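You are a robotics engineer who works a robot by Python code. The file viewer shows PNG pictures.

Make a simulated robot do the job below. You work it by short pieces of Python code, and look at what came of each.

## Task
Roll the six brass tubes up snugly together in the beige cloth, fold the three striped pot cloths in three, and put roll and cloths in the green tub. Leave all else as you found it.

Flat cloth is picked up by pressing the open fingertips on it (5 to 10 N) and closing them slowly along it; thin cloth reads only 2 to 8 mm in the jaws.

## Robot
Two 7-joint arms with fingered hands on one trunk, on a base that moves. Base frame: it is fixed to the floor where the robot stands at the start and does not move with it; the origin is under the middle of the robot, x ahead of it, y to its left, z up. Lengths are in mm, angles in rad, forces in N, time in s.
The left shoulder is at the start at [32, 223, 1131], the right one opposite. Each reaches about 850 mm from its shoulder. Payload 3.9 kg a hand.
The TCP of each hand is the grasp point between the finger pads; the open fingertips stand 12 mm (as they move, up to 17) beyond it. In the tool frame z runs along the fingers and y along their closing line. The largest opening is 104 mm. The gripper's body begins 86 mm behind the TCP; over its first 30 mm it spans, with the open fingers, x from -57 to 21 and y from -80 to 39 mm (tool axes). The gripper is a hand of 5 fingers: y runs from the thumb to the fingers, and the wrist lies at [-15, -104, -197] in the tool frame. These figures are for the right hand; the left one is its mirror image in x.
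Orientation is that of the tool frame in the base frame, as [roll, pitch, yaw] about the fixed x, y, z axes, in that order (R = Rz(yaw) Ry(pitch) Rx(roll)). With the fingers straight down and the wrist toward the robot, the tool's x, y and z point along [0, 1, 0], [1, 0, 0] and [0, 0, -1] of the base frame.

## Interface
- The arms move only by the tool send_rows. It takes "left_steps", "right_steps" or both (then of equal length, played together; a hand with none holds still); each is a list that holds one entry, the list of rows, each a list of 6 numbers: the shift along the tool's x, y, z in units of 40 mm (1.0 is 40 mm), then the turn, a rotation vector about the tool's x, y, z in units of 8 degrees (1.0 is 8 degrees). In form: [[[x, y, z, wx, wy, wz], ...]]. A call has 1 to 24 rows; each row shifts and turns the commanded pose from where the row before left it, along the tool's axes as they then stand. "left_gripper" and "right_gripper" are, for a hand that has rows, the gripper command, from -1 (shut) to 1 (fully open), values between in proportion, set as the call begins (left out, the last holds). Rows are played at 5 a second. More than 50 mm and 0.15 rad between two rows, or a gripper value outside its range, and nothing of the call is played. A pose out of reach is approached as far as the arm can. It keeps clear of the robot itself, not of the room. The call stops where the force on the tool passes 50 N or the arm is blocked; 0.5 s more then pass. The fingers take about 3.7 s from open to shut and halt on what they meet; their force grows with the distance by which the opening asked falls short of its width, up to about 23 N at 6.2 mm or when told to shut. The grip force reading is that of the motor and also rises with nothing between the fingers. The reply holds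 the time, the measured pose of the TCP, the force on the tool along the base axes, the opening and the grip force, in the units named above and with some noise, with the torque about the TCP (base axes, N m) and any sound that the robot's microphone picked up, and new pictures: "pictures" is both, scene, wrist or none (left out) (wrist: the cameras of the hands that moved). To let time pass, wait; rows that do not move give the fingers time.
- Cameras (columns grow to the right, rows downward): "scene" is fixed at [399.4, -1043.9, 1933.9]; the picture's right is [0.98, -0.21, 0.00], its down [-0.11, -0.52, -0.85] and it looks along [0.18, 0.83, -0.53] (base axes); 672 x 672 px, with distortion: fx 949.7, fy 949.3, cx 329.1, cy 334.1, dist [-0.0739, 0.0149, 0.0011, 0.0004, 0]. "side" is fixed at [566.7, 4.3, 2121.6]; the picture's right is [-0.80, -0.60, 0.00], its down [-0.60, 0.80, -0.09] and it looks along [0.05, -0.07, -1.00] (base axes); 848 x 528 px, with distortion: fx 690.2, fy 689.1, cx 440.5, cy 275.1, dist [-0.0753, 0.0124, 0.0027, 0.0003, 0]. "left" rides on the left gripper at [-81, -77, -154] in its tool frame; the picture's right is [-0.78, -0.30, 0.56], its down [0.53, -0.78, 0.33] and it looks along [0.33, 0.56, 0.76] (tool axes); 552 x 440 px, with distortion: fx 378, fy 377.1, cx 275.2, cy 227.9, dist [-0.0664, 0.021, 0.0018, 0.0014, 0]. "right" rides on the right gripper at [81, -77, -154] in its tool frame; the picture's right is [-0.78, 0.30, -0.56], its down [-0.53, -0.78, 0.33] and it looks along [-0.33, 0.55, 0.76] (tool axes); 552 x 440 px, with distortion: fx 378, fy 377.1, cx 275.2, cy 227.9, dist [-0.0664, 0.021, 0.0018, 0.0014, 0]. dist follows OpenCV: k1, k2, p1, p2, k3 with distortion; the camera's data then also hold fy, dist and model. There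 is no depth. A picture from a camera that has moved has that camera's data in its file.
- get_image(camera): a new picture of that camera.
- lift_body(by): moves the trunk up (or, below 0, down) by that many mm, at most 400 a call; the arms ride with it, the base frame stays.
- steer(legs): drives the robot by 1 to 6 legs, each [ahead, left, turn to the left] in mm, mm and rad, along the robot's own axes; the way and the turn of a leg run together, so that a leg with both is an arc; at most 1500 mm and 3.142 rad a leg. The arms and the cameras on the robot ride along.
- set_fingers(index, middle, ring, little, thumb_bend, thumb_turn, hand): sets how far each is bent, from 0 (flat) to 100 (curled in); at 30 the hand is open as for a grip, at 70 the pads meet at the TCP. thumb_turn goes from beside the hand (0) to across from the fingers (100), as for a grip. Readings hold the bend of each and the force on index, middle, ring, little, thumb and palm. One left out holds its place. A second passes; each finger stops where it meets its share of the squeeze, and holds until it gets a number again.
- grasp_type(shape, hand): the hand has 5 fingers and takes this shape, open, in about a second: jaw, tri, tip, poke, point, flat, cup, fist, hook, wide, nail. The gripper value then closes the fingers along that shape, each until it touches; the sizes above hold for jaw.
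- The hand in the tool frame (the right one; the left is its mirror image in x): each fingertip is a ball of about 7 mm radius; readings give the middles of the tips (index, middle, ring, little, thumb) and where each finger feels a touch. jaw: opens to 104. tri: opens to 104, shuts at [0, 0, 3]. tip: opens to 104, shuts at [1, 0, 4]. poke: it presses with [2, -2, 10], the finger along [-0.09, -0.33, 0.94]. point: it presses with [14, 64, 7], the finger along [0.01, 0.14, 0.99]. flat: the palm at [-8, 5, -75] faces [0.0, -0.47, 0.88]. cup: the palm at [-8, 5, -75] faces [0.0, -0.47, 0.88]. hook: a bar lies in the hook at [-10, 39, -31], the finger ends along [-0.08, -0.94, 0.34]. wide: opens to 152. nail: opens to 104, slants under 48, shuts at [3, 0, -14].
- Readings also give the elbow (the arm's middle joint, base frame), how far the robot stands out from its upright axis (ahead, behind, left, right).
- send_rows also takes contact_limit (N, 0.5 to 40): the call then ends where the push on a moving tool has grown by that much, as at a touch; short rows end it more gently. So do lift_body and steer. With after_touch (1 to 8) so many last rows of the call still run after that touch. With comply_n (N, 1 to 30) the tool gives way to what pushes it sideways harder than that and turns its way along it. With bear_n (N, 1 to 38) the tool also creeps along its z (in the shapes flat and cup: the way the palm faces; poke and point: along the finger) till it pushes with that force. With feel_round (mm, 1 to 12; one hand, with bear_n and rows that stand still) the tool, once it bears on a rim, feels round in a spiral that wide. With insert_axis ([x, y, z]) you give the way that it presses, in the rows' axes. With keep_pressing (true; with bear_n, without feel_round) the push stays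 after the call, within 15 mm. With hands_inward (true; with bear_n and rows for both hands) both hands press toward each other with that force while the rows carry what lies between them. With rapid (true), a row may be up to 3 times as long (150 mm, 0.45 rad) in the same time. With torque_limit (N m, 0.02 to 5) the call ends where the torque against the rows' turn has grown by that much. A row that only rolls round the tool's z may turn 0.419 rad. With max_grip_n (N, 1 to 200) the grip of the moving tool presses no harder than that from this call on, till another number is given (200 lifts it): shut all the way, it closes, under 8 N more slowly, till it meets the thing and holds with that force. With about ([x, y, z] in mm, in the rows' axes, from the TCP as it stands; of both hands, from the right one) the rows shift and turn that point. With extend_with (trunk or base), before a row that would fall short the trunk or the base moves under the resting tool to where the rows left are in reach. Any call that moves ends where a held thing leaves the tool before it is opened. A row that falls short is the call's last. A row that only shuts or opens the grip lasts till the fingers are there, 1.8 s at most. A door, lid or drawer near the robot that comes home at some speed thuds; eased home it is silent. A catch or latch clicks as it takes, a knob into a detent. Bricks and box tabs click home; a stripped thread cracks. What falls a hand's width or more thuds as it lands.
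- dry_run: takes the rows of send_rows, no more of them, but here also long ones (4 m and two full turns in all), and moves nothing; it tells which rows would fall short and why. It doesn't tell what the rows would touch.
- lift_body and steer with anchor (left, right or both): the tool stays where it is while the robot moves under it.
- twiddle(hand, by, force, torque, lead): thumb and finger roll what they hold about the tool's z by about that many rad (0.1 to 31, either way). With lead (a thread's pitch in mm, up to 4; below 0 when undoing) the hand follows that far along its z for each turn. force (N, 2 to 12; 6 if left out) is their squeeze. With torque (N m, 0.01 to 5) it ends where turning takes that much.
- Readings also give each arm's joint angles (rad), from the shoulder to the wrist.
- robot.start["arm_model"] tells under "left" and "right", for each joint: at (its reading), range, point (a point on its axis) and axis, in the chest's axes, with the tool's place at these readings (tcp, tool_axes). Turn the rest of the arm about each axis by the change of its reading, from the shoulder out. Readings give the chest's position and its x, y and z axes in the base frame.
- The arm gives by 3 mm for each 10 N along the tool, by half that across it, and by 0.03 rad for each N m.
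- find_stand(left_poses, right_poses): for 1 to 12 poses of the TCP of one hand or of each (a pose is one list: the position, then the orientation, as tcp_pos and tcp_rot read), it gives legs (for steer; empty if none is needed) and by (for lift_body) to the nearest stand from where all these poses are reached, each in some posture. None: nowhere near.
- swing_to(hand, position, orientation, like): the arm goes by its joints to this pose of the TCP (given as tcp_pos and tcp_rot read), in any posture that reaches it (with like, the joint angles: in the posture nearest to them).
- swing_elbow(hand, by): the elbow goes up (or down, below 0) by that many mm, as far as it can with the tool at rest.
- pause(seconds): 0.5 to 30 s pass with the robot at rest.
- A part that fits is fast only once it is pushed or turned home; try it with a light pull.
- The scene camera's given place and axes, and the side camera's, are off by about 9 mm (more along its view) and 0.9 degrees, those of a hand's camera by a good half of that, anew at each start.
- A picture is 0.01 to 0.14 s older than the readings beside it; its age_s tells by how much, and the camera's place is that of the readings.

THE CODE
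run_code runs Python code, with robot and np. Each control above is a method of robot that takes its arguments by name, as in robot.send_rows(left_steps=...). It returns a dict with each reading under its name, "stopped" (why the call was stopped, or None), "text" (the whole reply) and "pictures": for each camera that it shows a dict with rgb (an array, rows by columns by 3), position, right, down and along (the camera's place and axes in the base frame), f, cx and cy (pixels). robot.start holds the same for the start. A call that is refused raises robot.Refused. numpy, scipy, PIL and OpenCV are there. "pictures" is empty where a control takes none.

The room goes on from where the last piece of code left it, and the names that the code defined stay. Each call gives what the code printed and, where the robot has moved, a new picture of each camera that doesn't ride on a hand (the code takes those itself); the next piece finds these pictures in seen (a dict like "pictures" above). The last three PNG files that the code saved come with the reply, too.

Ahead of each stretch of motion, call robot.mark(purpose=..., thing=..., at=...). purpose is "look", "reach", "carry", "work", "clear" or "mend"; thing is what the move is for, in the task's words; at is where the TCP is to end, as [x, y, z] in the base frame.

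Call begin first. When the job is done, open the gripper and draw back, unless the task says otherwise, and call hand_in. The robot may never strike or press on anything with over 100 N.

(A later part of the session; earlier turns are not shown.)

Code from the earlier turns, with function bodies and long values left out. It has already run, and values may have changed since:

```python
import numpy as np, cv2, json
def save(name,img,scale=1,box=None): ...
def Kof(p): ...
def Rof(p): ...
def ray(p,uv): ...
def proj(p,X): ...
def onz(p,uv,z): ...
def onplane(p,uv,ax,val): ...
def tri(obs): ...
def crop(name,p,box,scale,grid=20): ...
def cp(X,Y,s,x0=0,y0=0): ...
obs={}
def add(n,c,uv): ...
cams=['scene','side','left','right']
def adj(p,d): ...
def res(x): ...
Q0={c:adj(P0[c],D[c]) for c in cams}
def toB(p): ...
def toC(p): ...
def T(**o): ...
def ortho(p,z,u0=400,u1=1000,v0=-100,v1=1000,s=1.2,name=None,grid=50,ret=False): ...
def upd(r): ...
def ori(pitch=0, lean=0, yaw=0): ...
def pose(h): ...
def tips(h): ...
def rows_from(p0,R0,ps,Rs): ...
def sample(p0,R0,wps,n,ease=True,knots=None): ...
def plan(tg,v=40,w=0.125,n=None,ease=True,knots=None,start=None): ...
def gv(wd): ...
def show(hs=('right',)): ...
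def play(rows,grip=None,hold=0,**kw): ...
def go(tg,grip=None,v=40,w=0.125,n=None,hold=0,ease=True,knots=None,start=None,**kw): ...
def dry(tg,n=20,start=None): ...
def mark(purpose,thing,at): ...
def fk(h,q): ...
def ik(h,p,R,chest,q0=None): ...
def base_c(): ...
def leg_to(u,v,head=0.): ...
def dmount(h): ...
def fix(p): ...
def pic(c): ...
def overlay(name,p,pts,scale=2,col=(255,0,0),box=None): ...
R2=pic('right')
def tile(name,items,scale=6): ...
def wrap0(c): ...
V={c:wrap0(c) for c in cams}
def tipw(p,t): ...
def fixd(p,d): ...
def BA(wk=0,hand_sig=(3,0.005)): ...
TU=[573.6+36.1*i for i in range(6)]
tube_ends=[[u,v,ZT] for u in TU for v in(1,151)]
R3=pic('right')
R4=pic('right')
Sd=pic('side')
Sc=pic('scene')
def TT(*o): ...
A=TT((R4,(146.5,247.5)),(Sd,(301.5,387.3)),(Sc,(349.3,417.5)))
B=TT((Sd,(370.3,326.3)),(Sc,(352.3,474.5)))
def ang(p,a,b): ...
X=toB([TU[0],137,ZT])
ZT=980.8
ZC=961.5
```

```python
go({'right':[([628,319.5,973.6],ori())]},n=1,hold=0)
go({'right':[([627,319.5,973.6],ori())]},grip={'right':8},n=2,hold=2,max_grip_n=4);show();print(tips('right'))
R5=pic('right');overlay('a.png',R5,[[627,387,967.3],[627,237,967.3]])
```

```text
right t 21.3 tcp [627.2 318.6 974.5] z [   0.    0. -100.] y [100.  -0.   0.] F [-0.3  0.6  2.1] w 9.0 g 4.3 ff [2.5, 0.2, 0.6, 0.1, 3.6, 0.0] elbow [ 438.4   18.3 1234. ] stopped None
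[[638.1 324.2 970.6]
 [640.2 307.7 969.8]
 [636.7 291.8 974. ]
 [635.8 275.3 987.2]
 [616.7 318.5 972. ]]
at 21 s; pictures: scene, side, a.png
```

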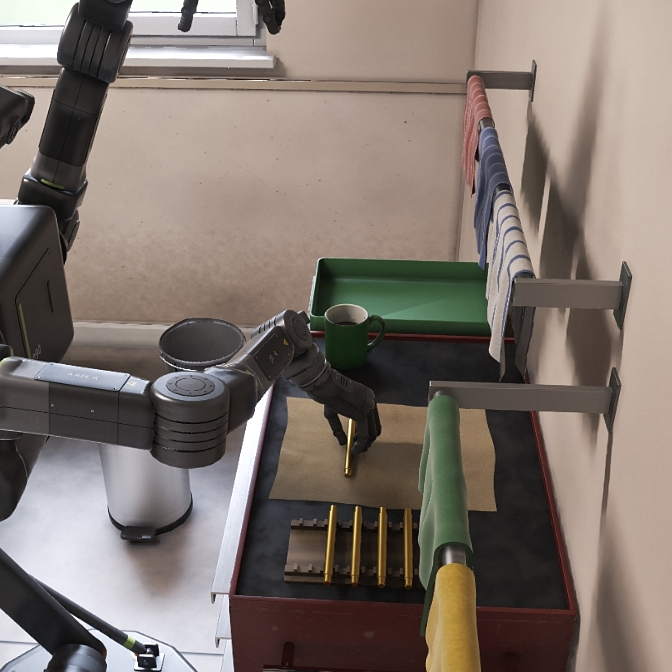

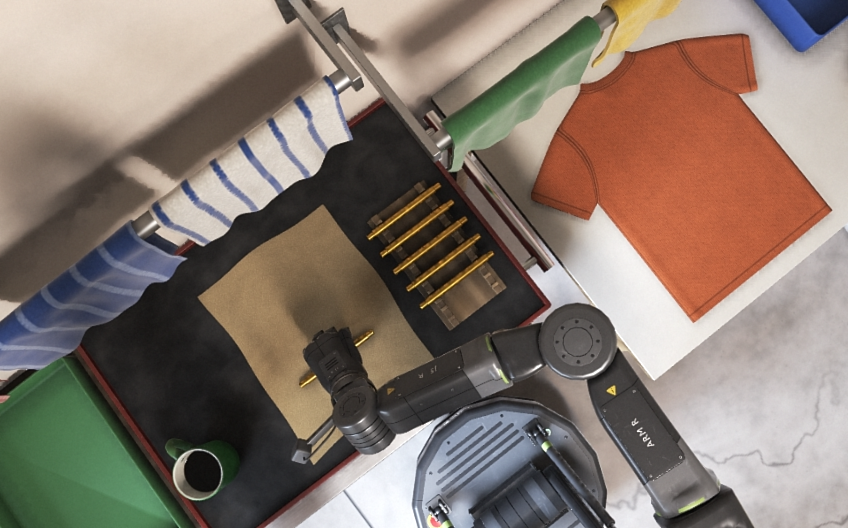

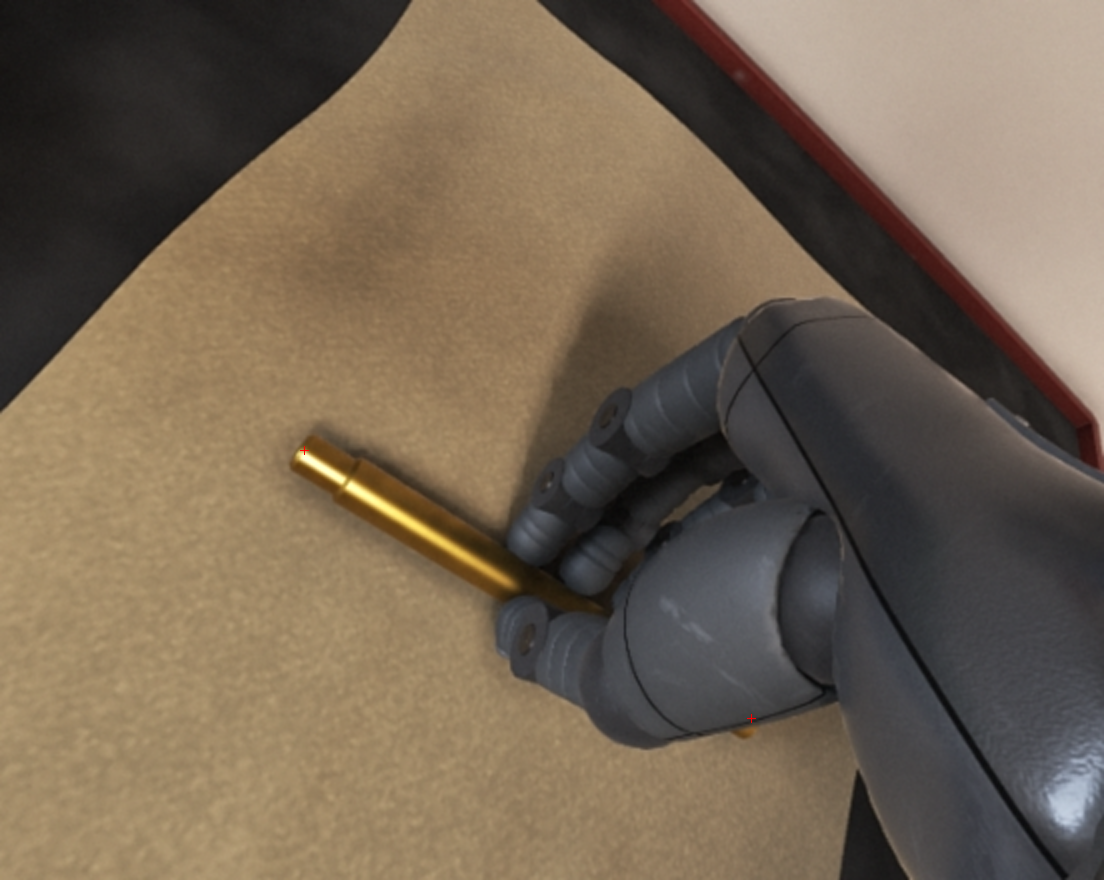

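```python
mark('reach','second brass tube',[TU[5]+1.5,84,981.5])
p,R=pose('right')
go({'right':[(p+[0,0,0.5],ori())]},grip={'right':20},n=2)
go({'right':[([628,316,1000],ori()),([700,180,1022],ori()),([TU[5]+1.5,86,1012],ori()),([TU[5]+1.5,84,996],ori())]},v=35);show()
go({'right':[([TU[5]+1.5,84,981.5],ori())]},v=6,ease=False,contact_limit=3);show();print(tips('right'))
R6=pic('right');overlay('a.png',R6,tube_ends+list(tips('right')))
Sd=pic('side');ortho(Sd,967.5,u0=470,u1=950,v0=-30,v1=500,s=2,name='b.png')
```

```text
right t 26.6 tcp [755.6  83.3 995.5] z [  -0.    1. -100.] y [100.  -0.  -0.] F [ 0.   0.  -0.1] w 18.6 g 0.1 ff [0.0, 0.0, 0.0, 0.0, 0.1, 0.1] elbow [ 403.8 -102.6 1241. ] stopped None
right t 27.9 tcp [755.7  84.1 981.7] z [  -0.   -0. -100.] y [100.   0.  -0.] F [-0.1  0.1 -0.2] w 18.6 g 0.0 ff [0.1, 0.0, 0.0, 0.0, 0.0, 0.0] elbow [ 405.2 -100.1 1234. ] stopped None
[[771.8  91.1 977.8]
 [772.9  73.7 977.1]
 [773.   56.6 982.6]
 [775.2  41.4 993.9]
 [737.8  84.1 978.9]]
at 28 s; pictures: scene, side, a.png, b.png
```

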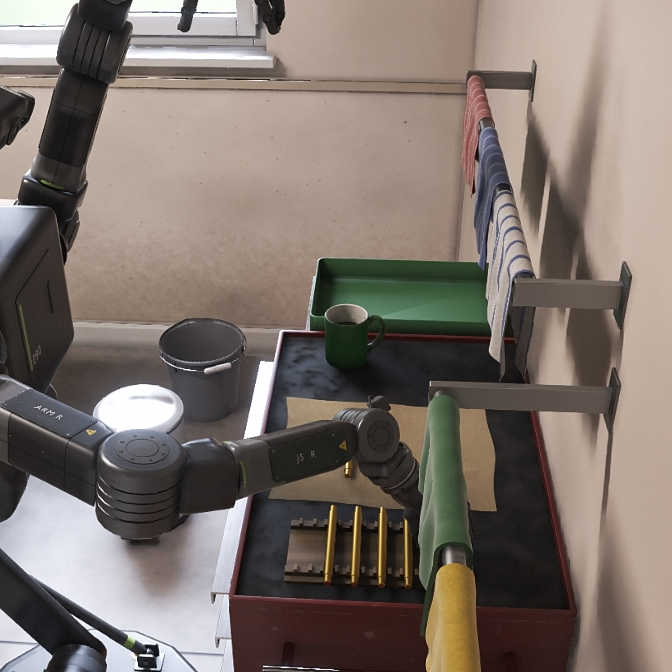

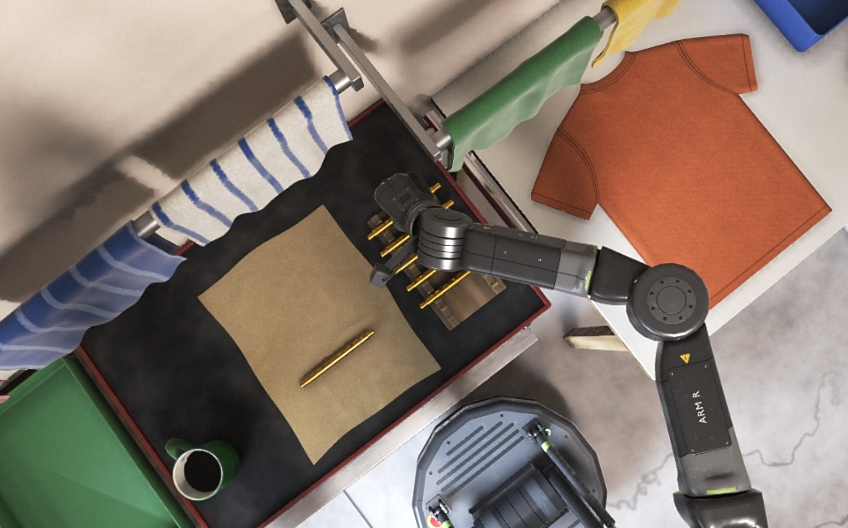

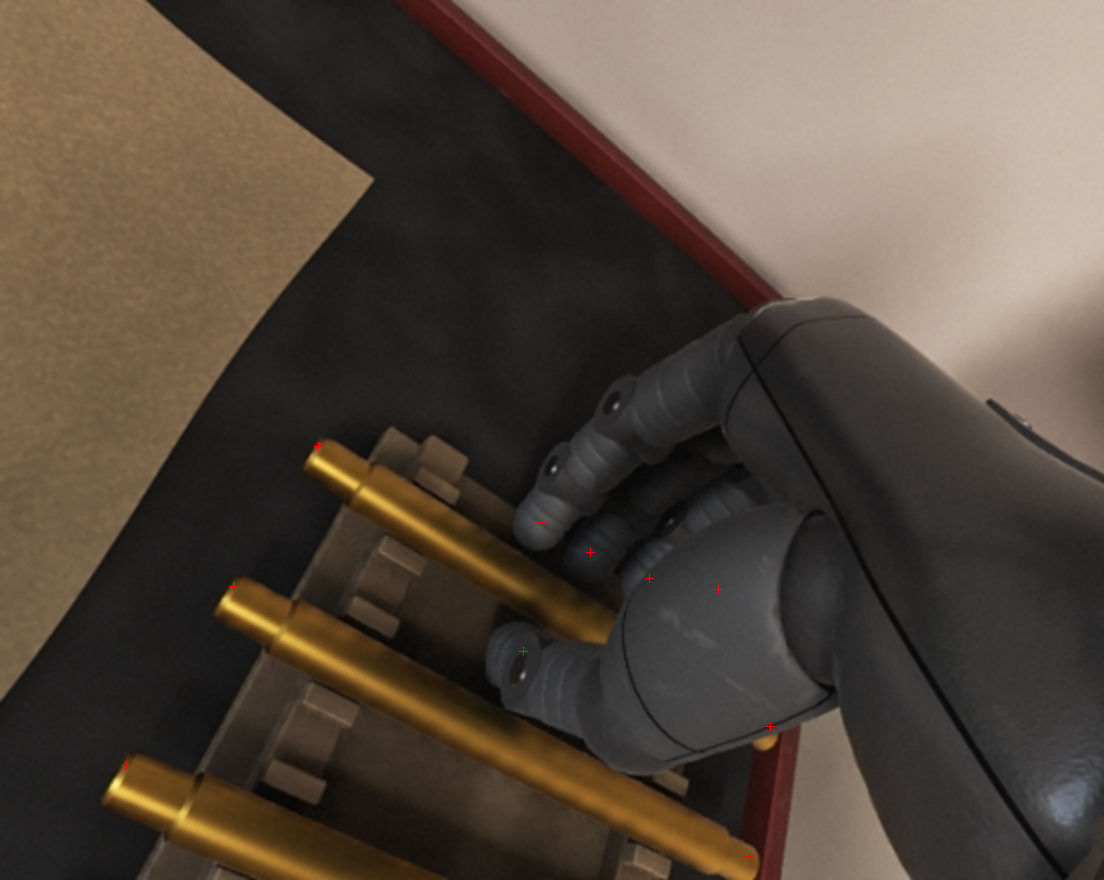

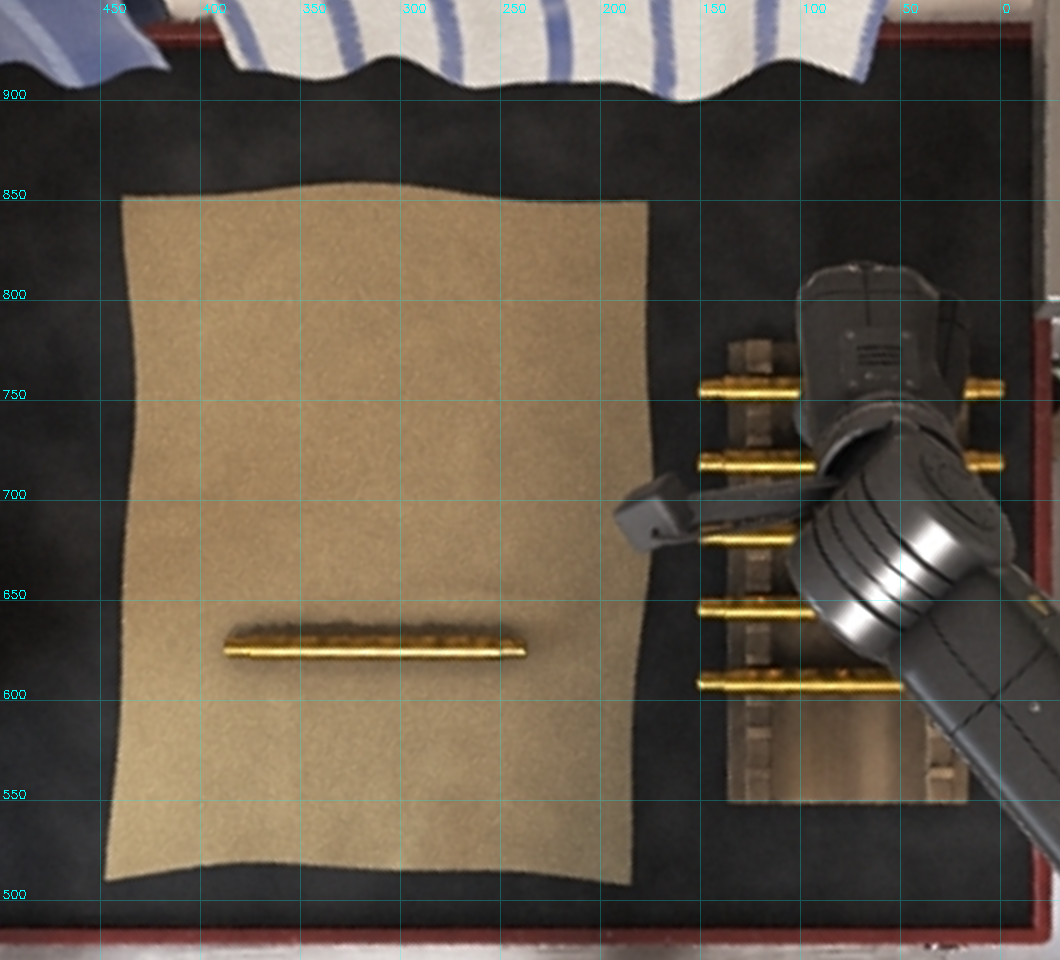

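```python
def pick_close(i):
    go({'right':[([TU[i],84,979.8],ori())]},grip={'right':0},n=2,hold=3,max_grip_n=7);show();print(tips('right')[[0,1,4]])
def carry(i,u,z,nm):
    mark('carry',nm,[u,320,z])
    go({'right':[([TU[i],85,1000],ori()),([TU[i]*.8+u*.2,130,1020],ori()),([u,290,z+22],ori()),([u,320,z],ori())]},v=30);show();print(tips('right')[[0,1,4]])
pick_close(5)
carry(5,651,982.5,'second brass tube')
R7=pic('right');overlay('a.png',R7,[[626.5,387.5,967.3],[651,387,981]])
Sd=pic('side');ortho(Sd,975,u0=560,u1=720,v0=170,v1=460,s=4,name='b.png',grid=10)
```

```text
right t 29.1 tcp [753.8  84.4 979.7] z [  -0.    1. -100.] y [100.  -0.  -0.] F [ 1.  -0.1  0. ] w 6.1 g 7.4 ff [3.6, 1.9, 2.1, 0.1, 6.6, 0.2] elbow [ 403.8 -102.6 1233. ] stopped None
[[763.   89.8 975.7]
 [764.   74.3 975.2]
 [742.4  84.9 976.8]]
right t 33.1 tcp [650.7 319.2 982.1] z [   0.   -0. -100.] y [100.  -0.   0.] F [-0.1  0.2 -0.7] w 5.8 g 7.1 ff [4.1, 1.3, 1.3, 0.0, 6.6, 0.0] elbow [ 438.4   25.6 1234. ] stopped None
[[659.9 324.6 978.1]
 [659.7 308.3 979.1]
 [638.7 320.1 978.8]]
at 33 s; pictures: scene, side, a.png, b.png
```

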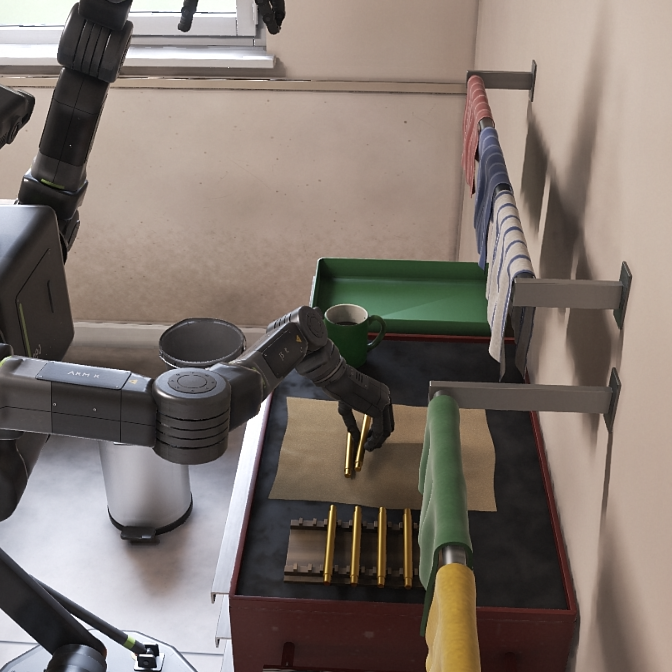

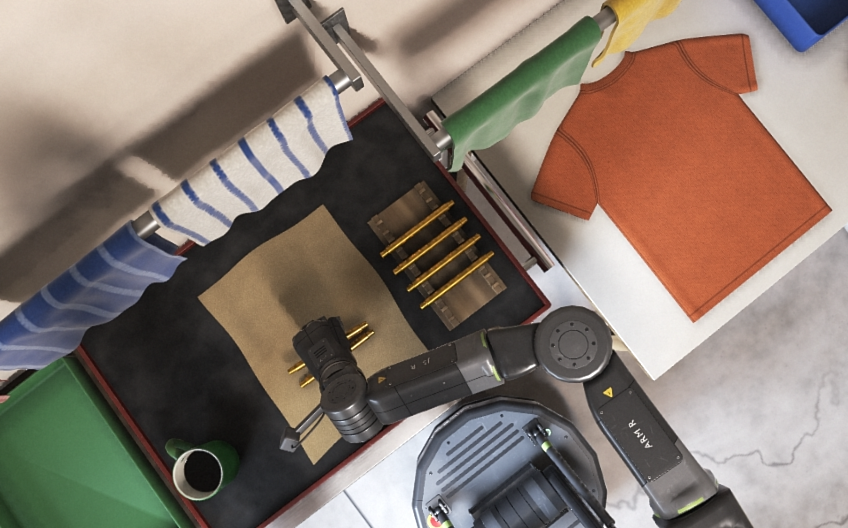

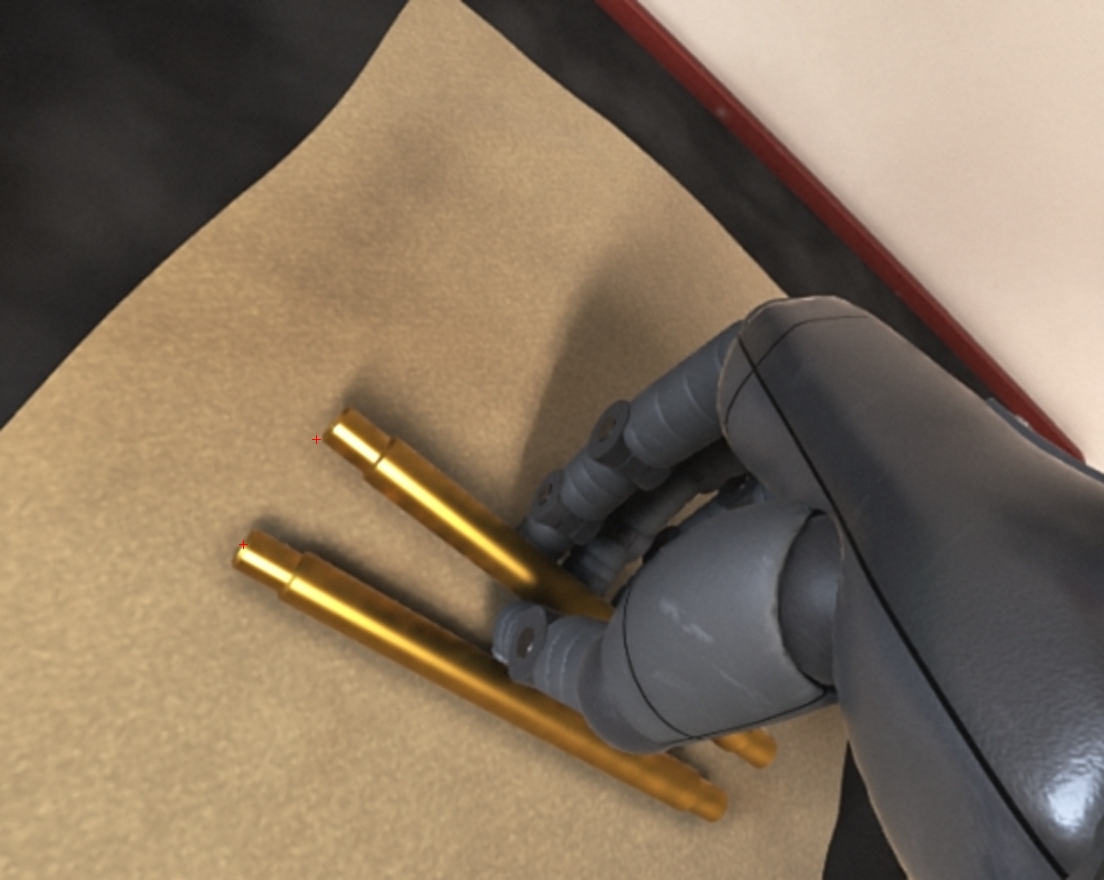

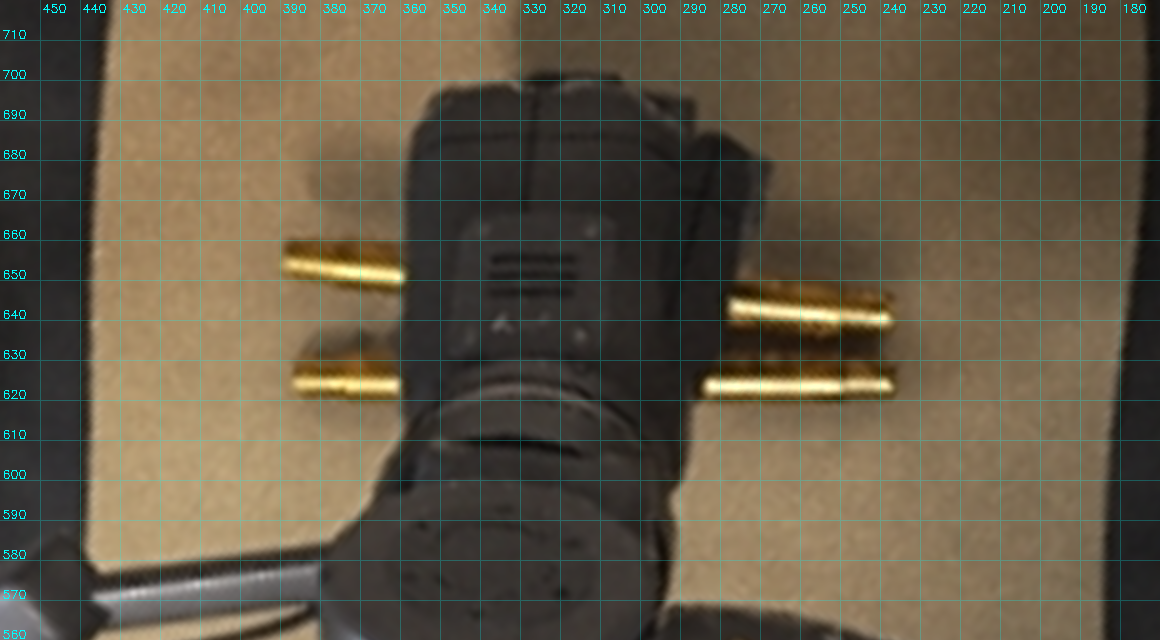

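```python
go({'right':[([652.5,319.5,980.5],ori(yaw=3))]},n=2)
p,R=pose('right')
mark('clear','second brass tube',[653,319,1000])
go({'right':[(p+[0.5,0,0],R)]},grip={'right':18},n=3,ease=False);show()
R8=pic('right');overlay('a.png',R8,[[626.5,387.5,967.3],[651,387,967.3]])
Sd=pic('side');ortho(Sd,967.5,u0=560,u1=720,v0=170,v1=460,s=4,name='b.png',grid=10)
```

```text
right t 35.4 tcp [654.  319.  980.2] z [   0.   -0. -100.] y [100.   5.   0.] F [-0.1  0.2 -0.1] w 16.3 g 0.0 ff [0.1, 0.1, 0.0, 0.0, 0.0, 0.0] elbow [ 438.6   21.5 1232. ] stopped None
at 35 s; pictures: scene, side, a.png, b.png
```

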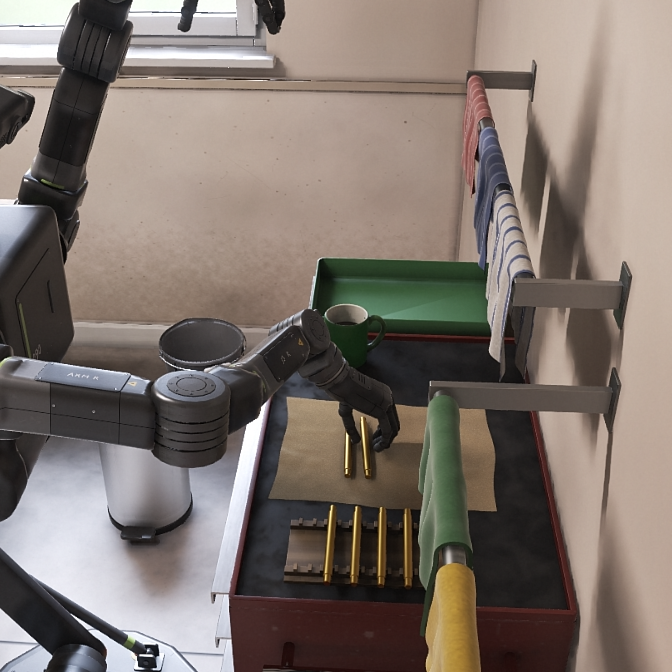

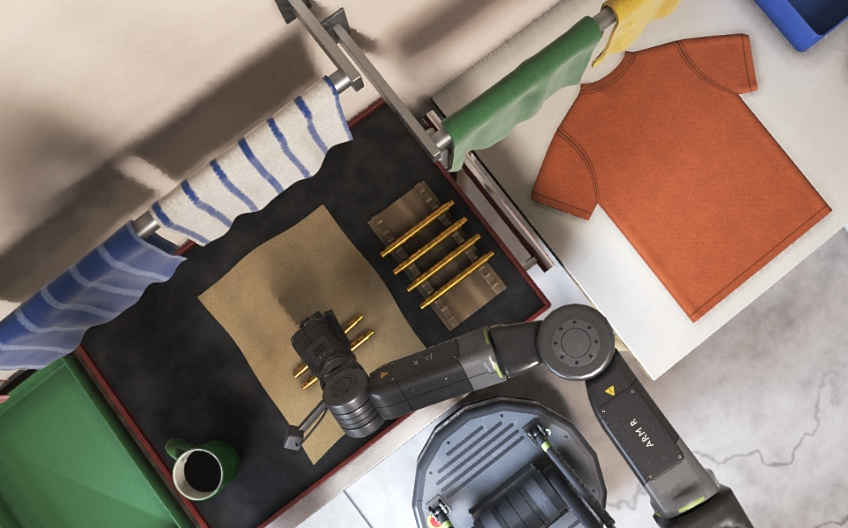

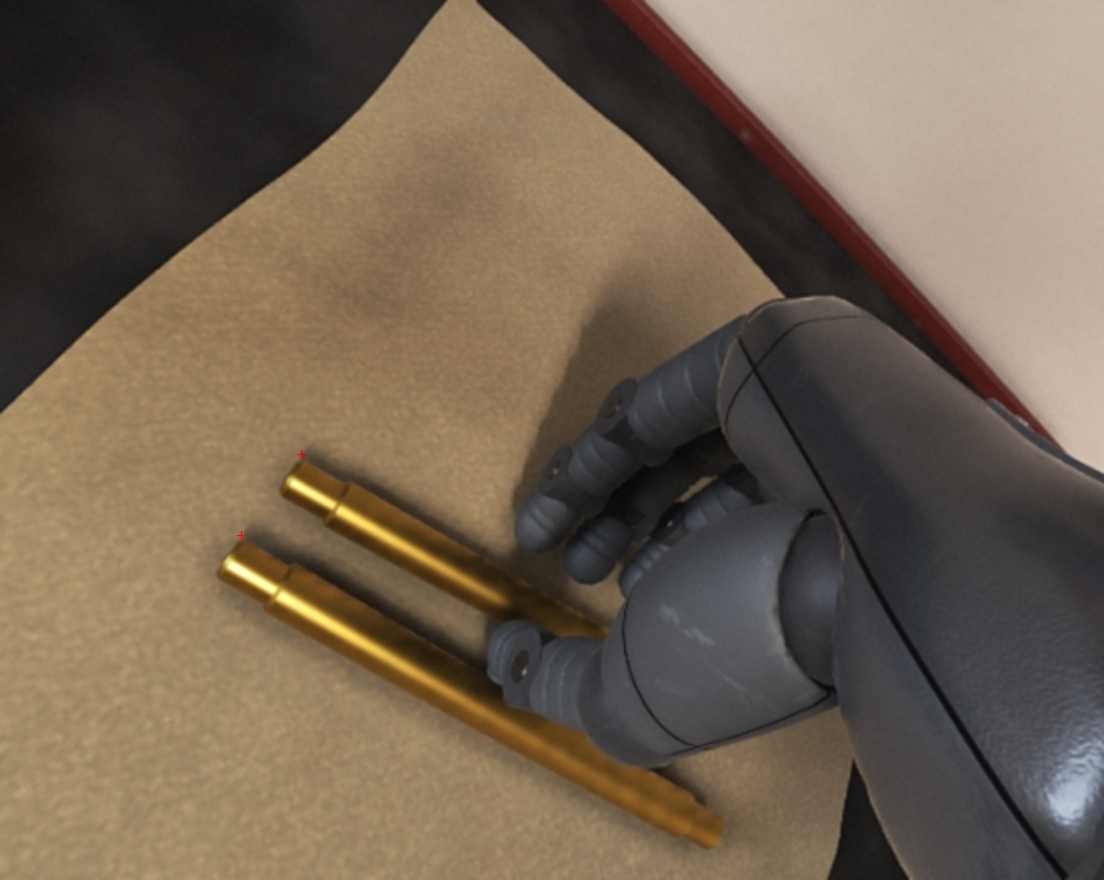

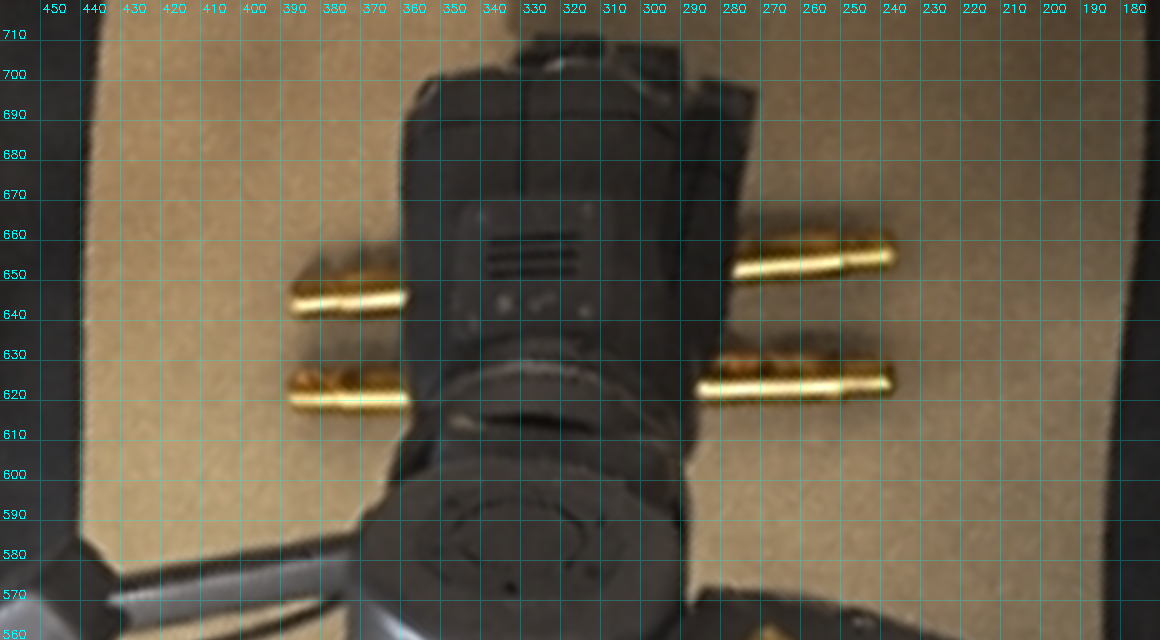

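```python
def fetch(i,nm,g=20):
    p,R=pose('right')
    mark('reach',nm,[TU[i],84,980])
    go({'right':[(p+[0,-2,22],ori()),([(p[0]+TU[i])/2,190,max(1022,p[2]+25)],ori()),([TU[i]+1.5,86,1010],ori()),([TU[i]+1.5,84,994],ori())]},grip={'right':g},v=35)
    r=go({'right':[([TU[i]+1.5,84,981.5],ori())]},v=6,ease=False,contact_limit=3);show()
    return r['stopped'] is None
if fetch(4,'third brass tube'):
    pick_close(4)
    carry(4,639.5,987,'third brass tube')
    Sd=pic('side');ortho(Sd,970,u0=590,u1=700,v0=200,v1=430,s=4,name='a.png',grid=10)
    R8=pic('right');overlay('b.png',R8,[])
```

```text
right t 40.0 tcp [719.4  84.  981.9] z [  -0.   -0. -100.] y [100.   0.  -0.] F [-0.1 -0.1  0. ] w 17.8 g 0.0 ff [0.0, 0.1, 0.0, 0.0, 0.0, 0.1] elbow [ 390.7 -126.  1239. ] stopped None
right t 41.2 tcp [717.9  84.1 979.1] z [  -0.   -0. -100.] y [100.   0.  -0.] F [0.9 0.5 0.2] w 3.1 g 7.0 ff [4.8, 1.4, 1.7, 0.3, 6.9, 0.0] elbow [ 390.  -127.2 1238. ] stopped None
[[725.4  89.9 975.1]
 [726.9  73.4 975.1]
 [707.3  84.6 976.2]]
right t 45.0 tcp [640.3 319.5 987.6] z [   0.    1. -100.] y [100.   0.   0.] F [ 0.   0.  -0.4] w 1.9 g 6.9 ff [4.6, 0.9, 1.3, 0.0, 6.6, 0.0] elbow [ 439.1   19.5 1237. ] stopped None
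[[648.4 326.  982.8]
 [650.1 309.2 984. ]
 [630.1 319.7 985.1]]
at 45 s; pictures: scene, side, a.png, b.png
```

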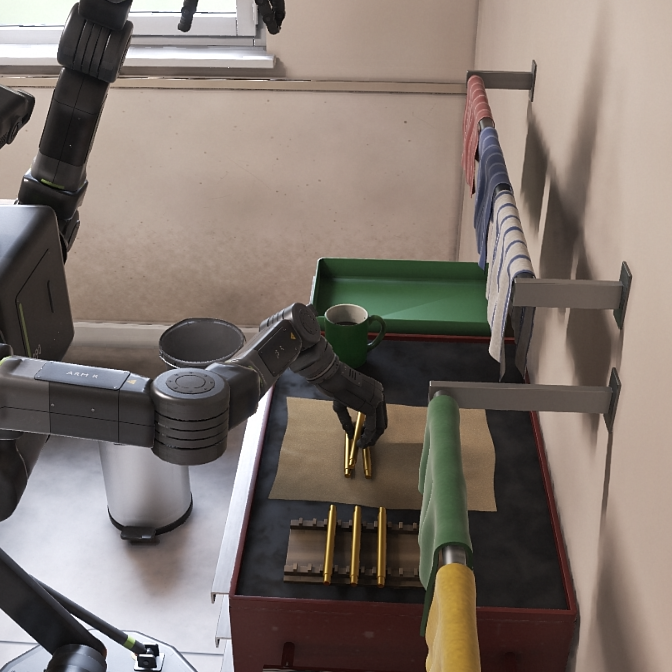

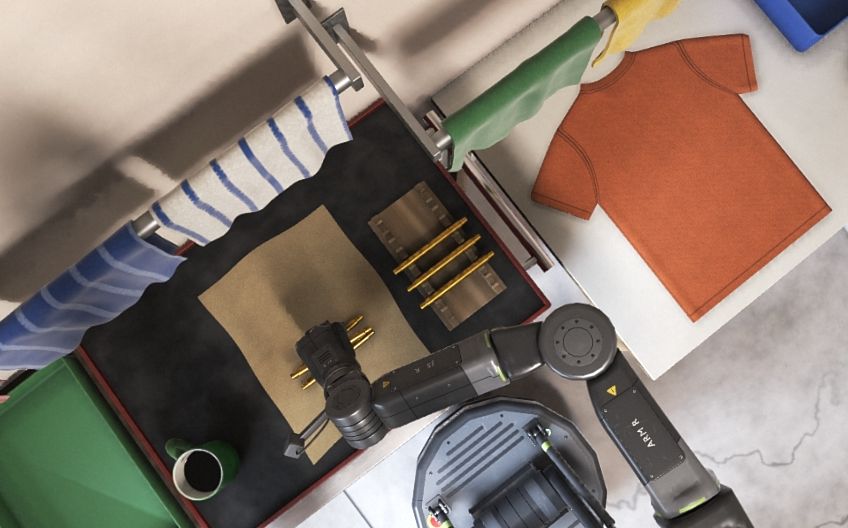

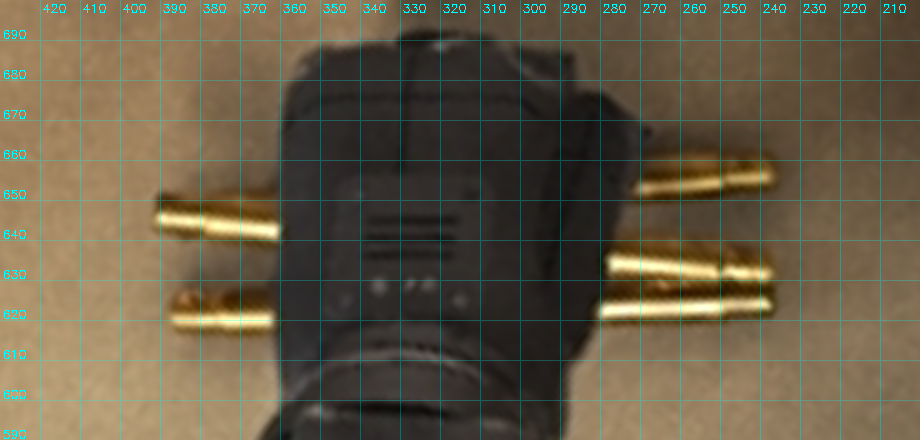

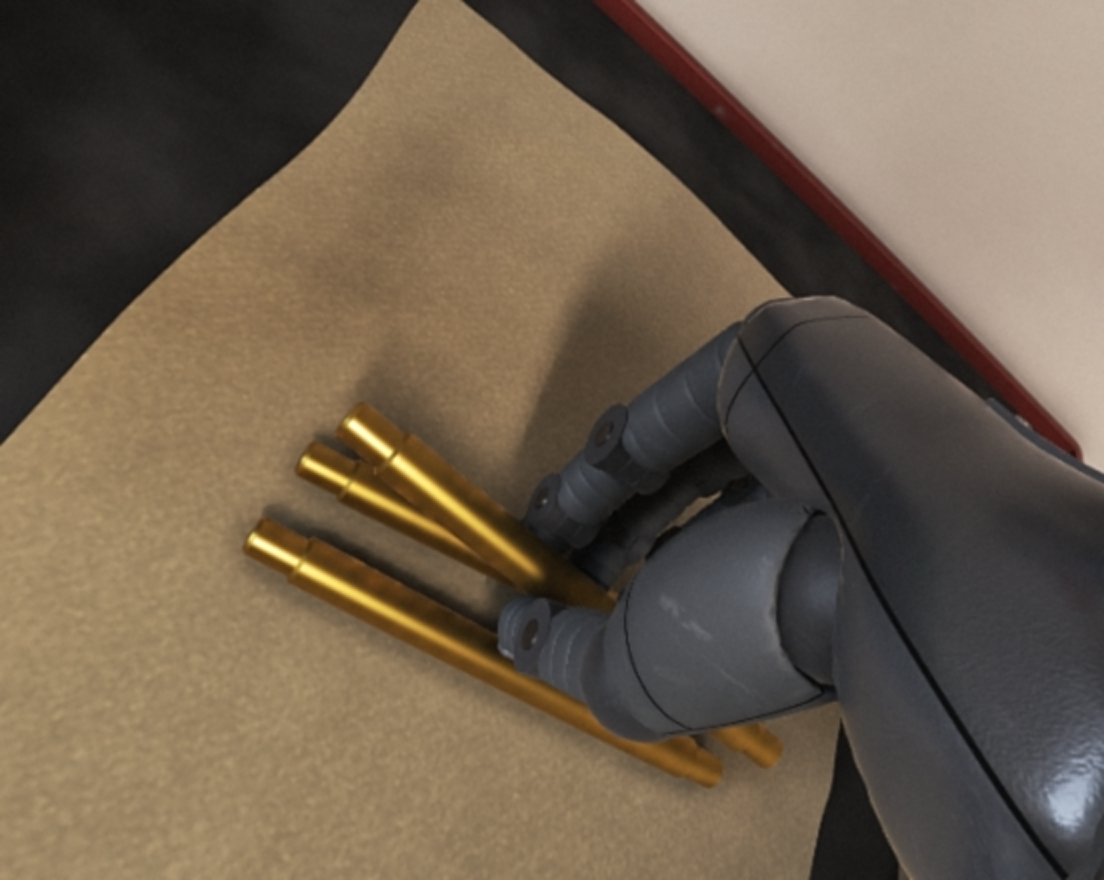

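```python
mark('work','three bottom tubes',[638,319,974])
go({'right':[([639.5,319.5,986.2],ori(yaw=2))]},n=1)
p,R=pose('right')
go({'right':[(p,R)]},grip={'right':50},n=6,ease=False);show()
R8=pic('right');overlay('a.png',R8,[])
Sd=pic('side');ortho(Sd,967.5,u0=590,u1=700,v0=200,v1=430,s=4,name='b.png',grid=10)
```

```text
right t 48.1 tcp [639.4 319.5 986.1] z [   0.   -0. -100.] y [100.   3.   0.] F [ 0.1  0.1 -0.2] w 48.8 g 0.1 ff [0.0, 0.1, 0.0, 0.0, 0.0, 0.0] elbow [ 438.1   19.3 1237. ] stopped None
at 48 s; pictures: scene, side, a.png, b.png
```

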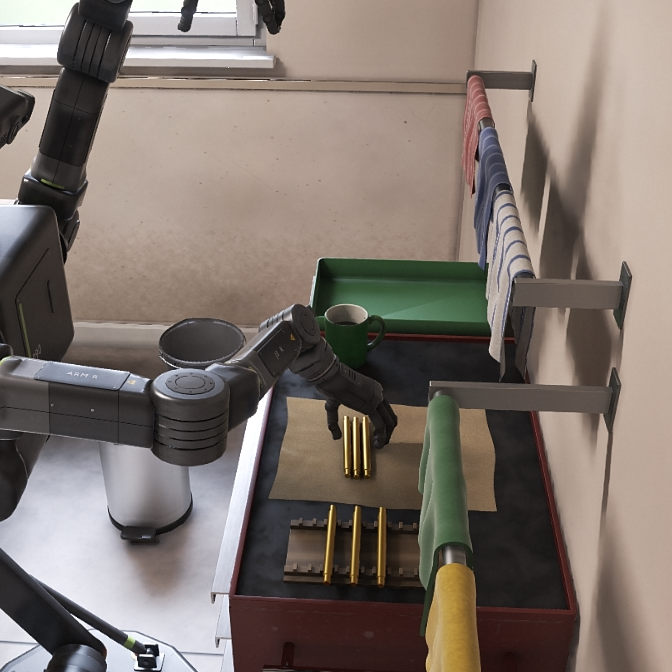

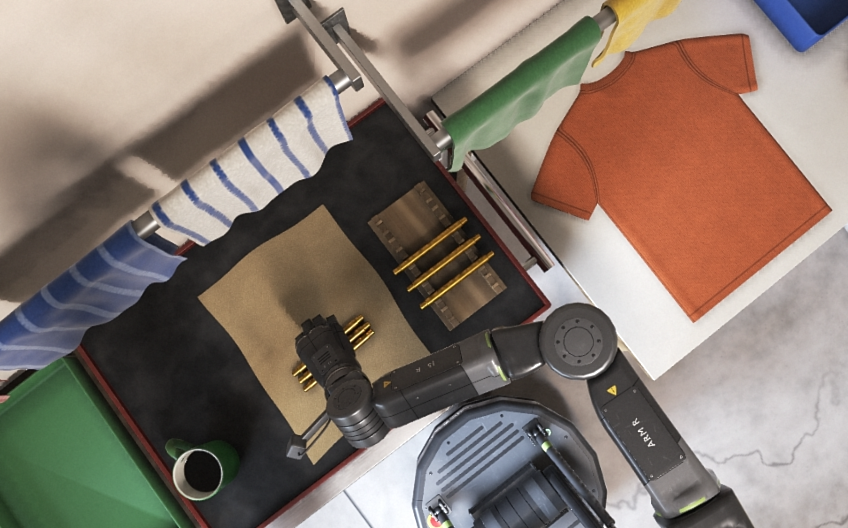

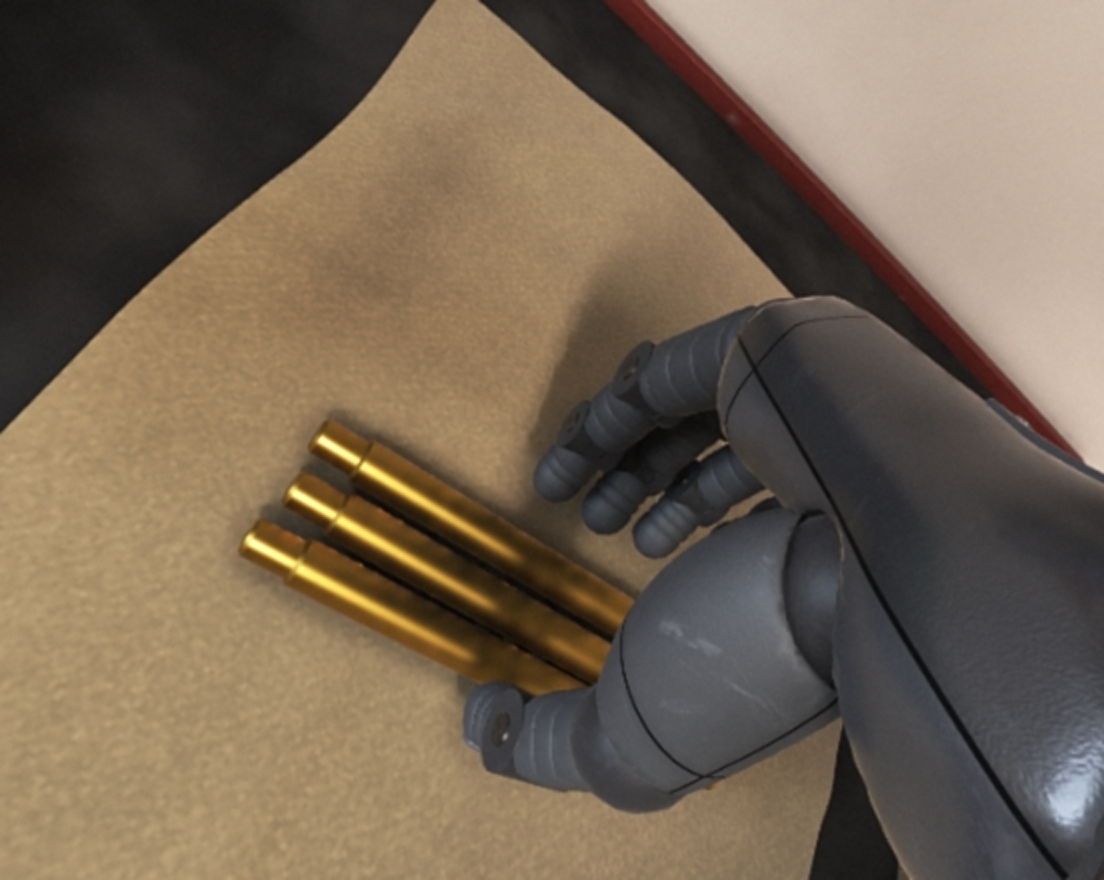

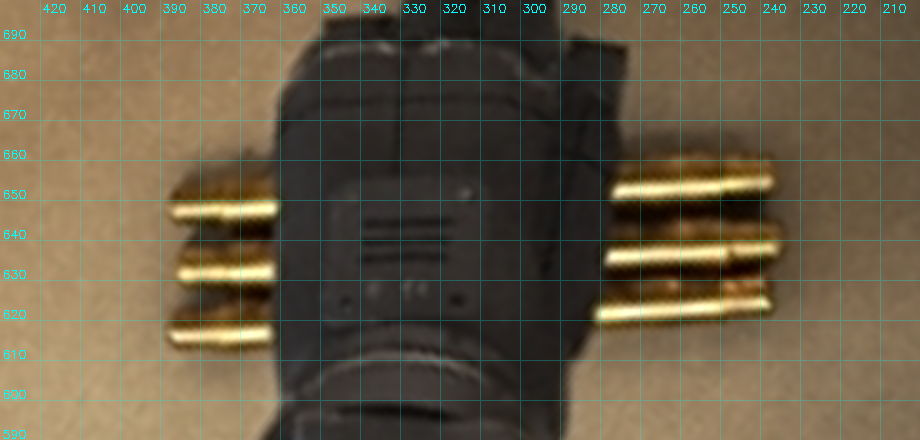

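```python
go({'right':[([637,319.5,974],ori(yaw=-1))]},n=3)
p,R=pose('right');print(p)
go({'right':[([637,319.5,974],ori(yaw=-1))]},grip={'right':31},n=2,hold=2,max_grip_n=3);show()
R8=pic('right');overlay('a.png',R8,[])
Sd=pic('side');ortho(Sd,967.5,u0=590,u1=700,v0=200,v1=430,s=4,name='b.png',grid=10)
```

```text
[636.5 319.2 973.6]
right t 50.4 tcp [637.4 319.5 975.1] z [  -0.   -0. -100.] y [100.  -1.  -0.] F [0.3 0.2 1.1] w 33.4 g 3.4 ff [0.9, 0.6, 1.0, 0.0, 1.8, 0.0] elbow [ 438.    23.4 1230. ] stopped None
at 51 s; pictures: scene, side, a.png, b.png
```

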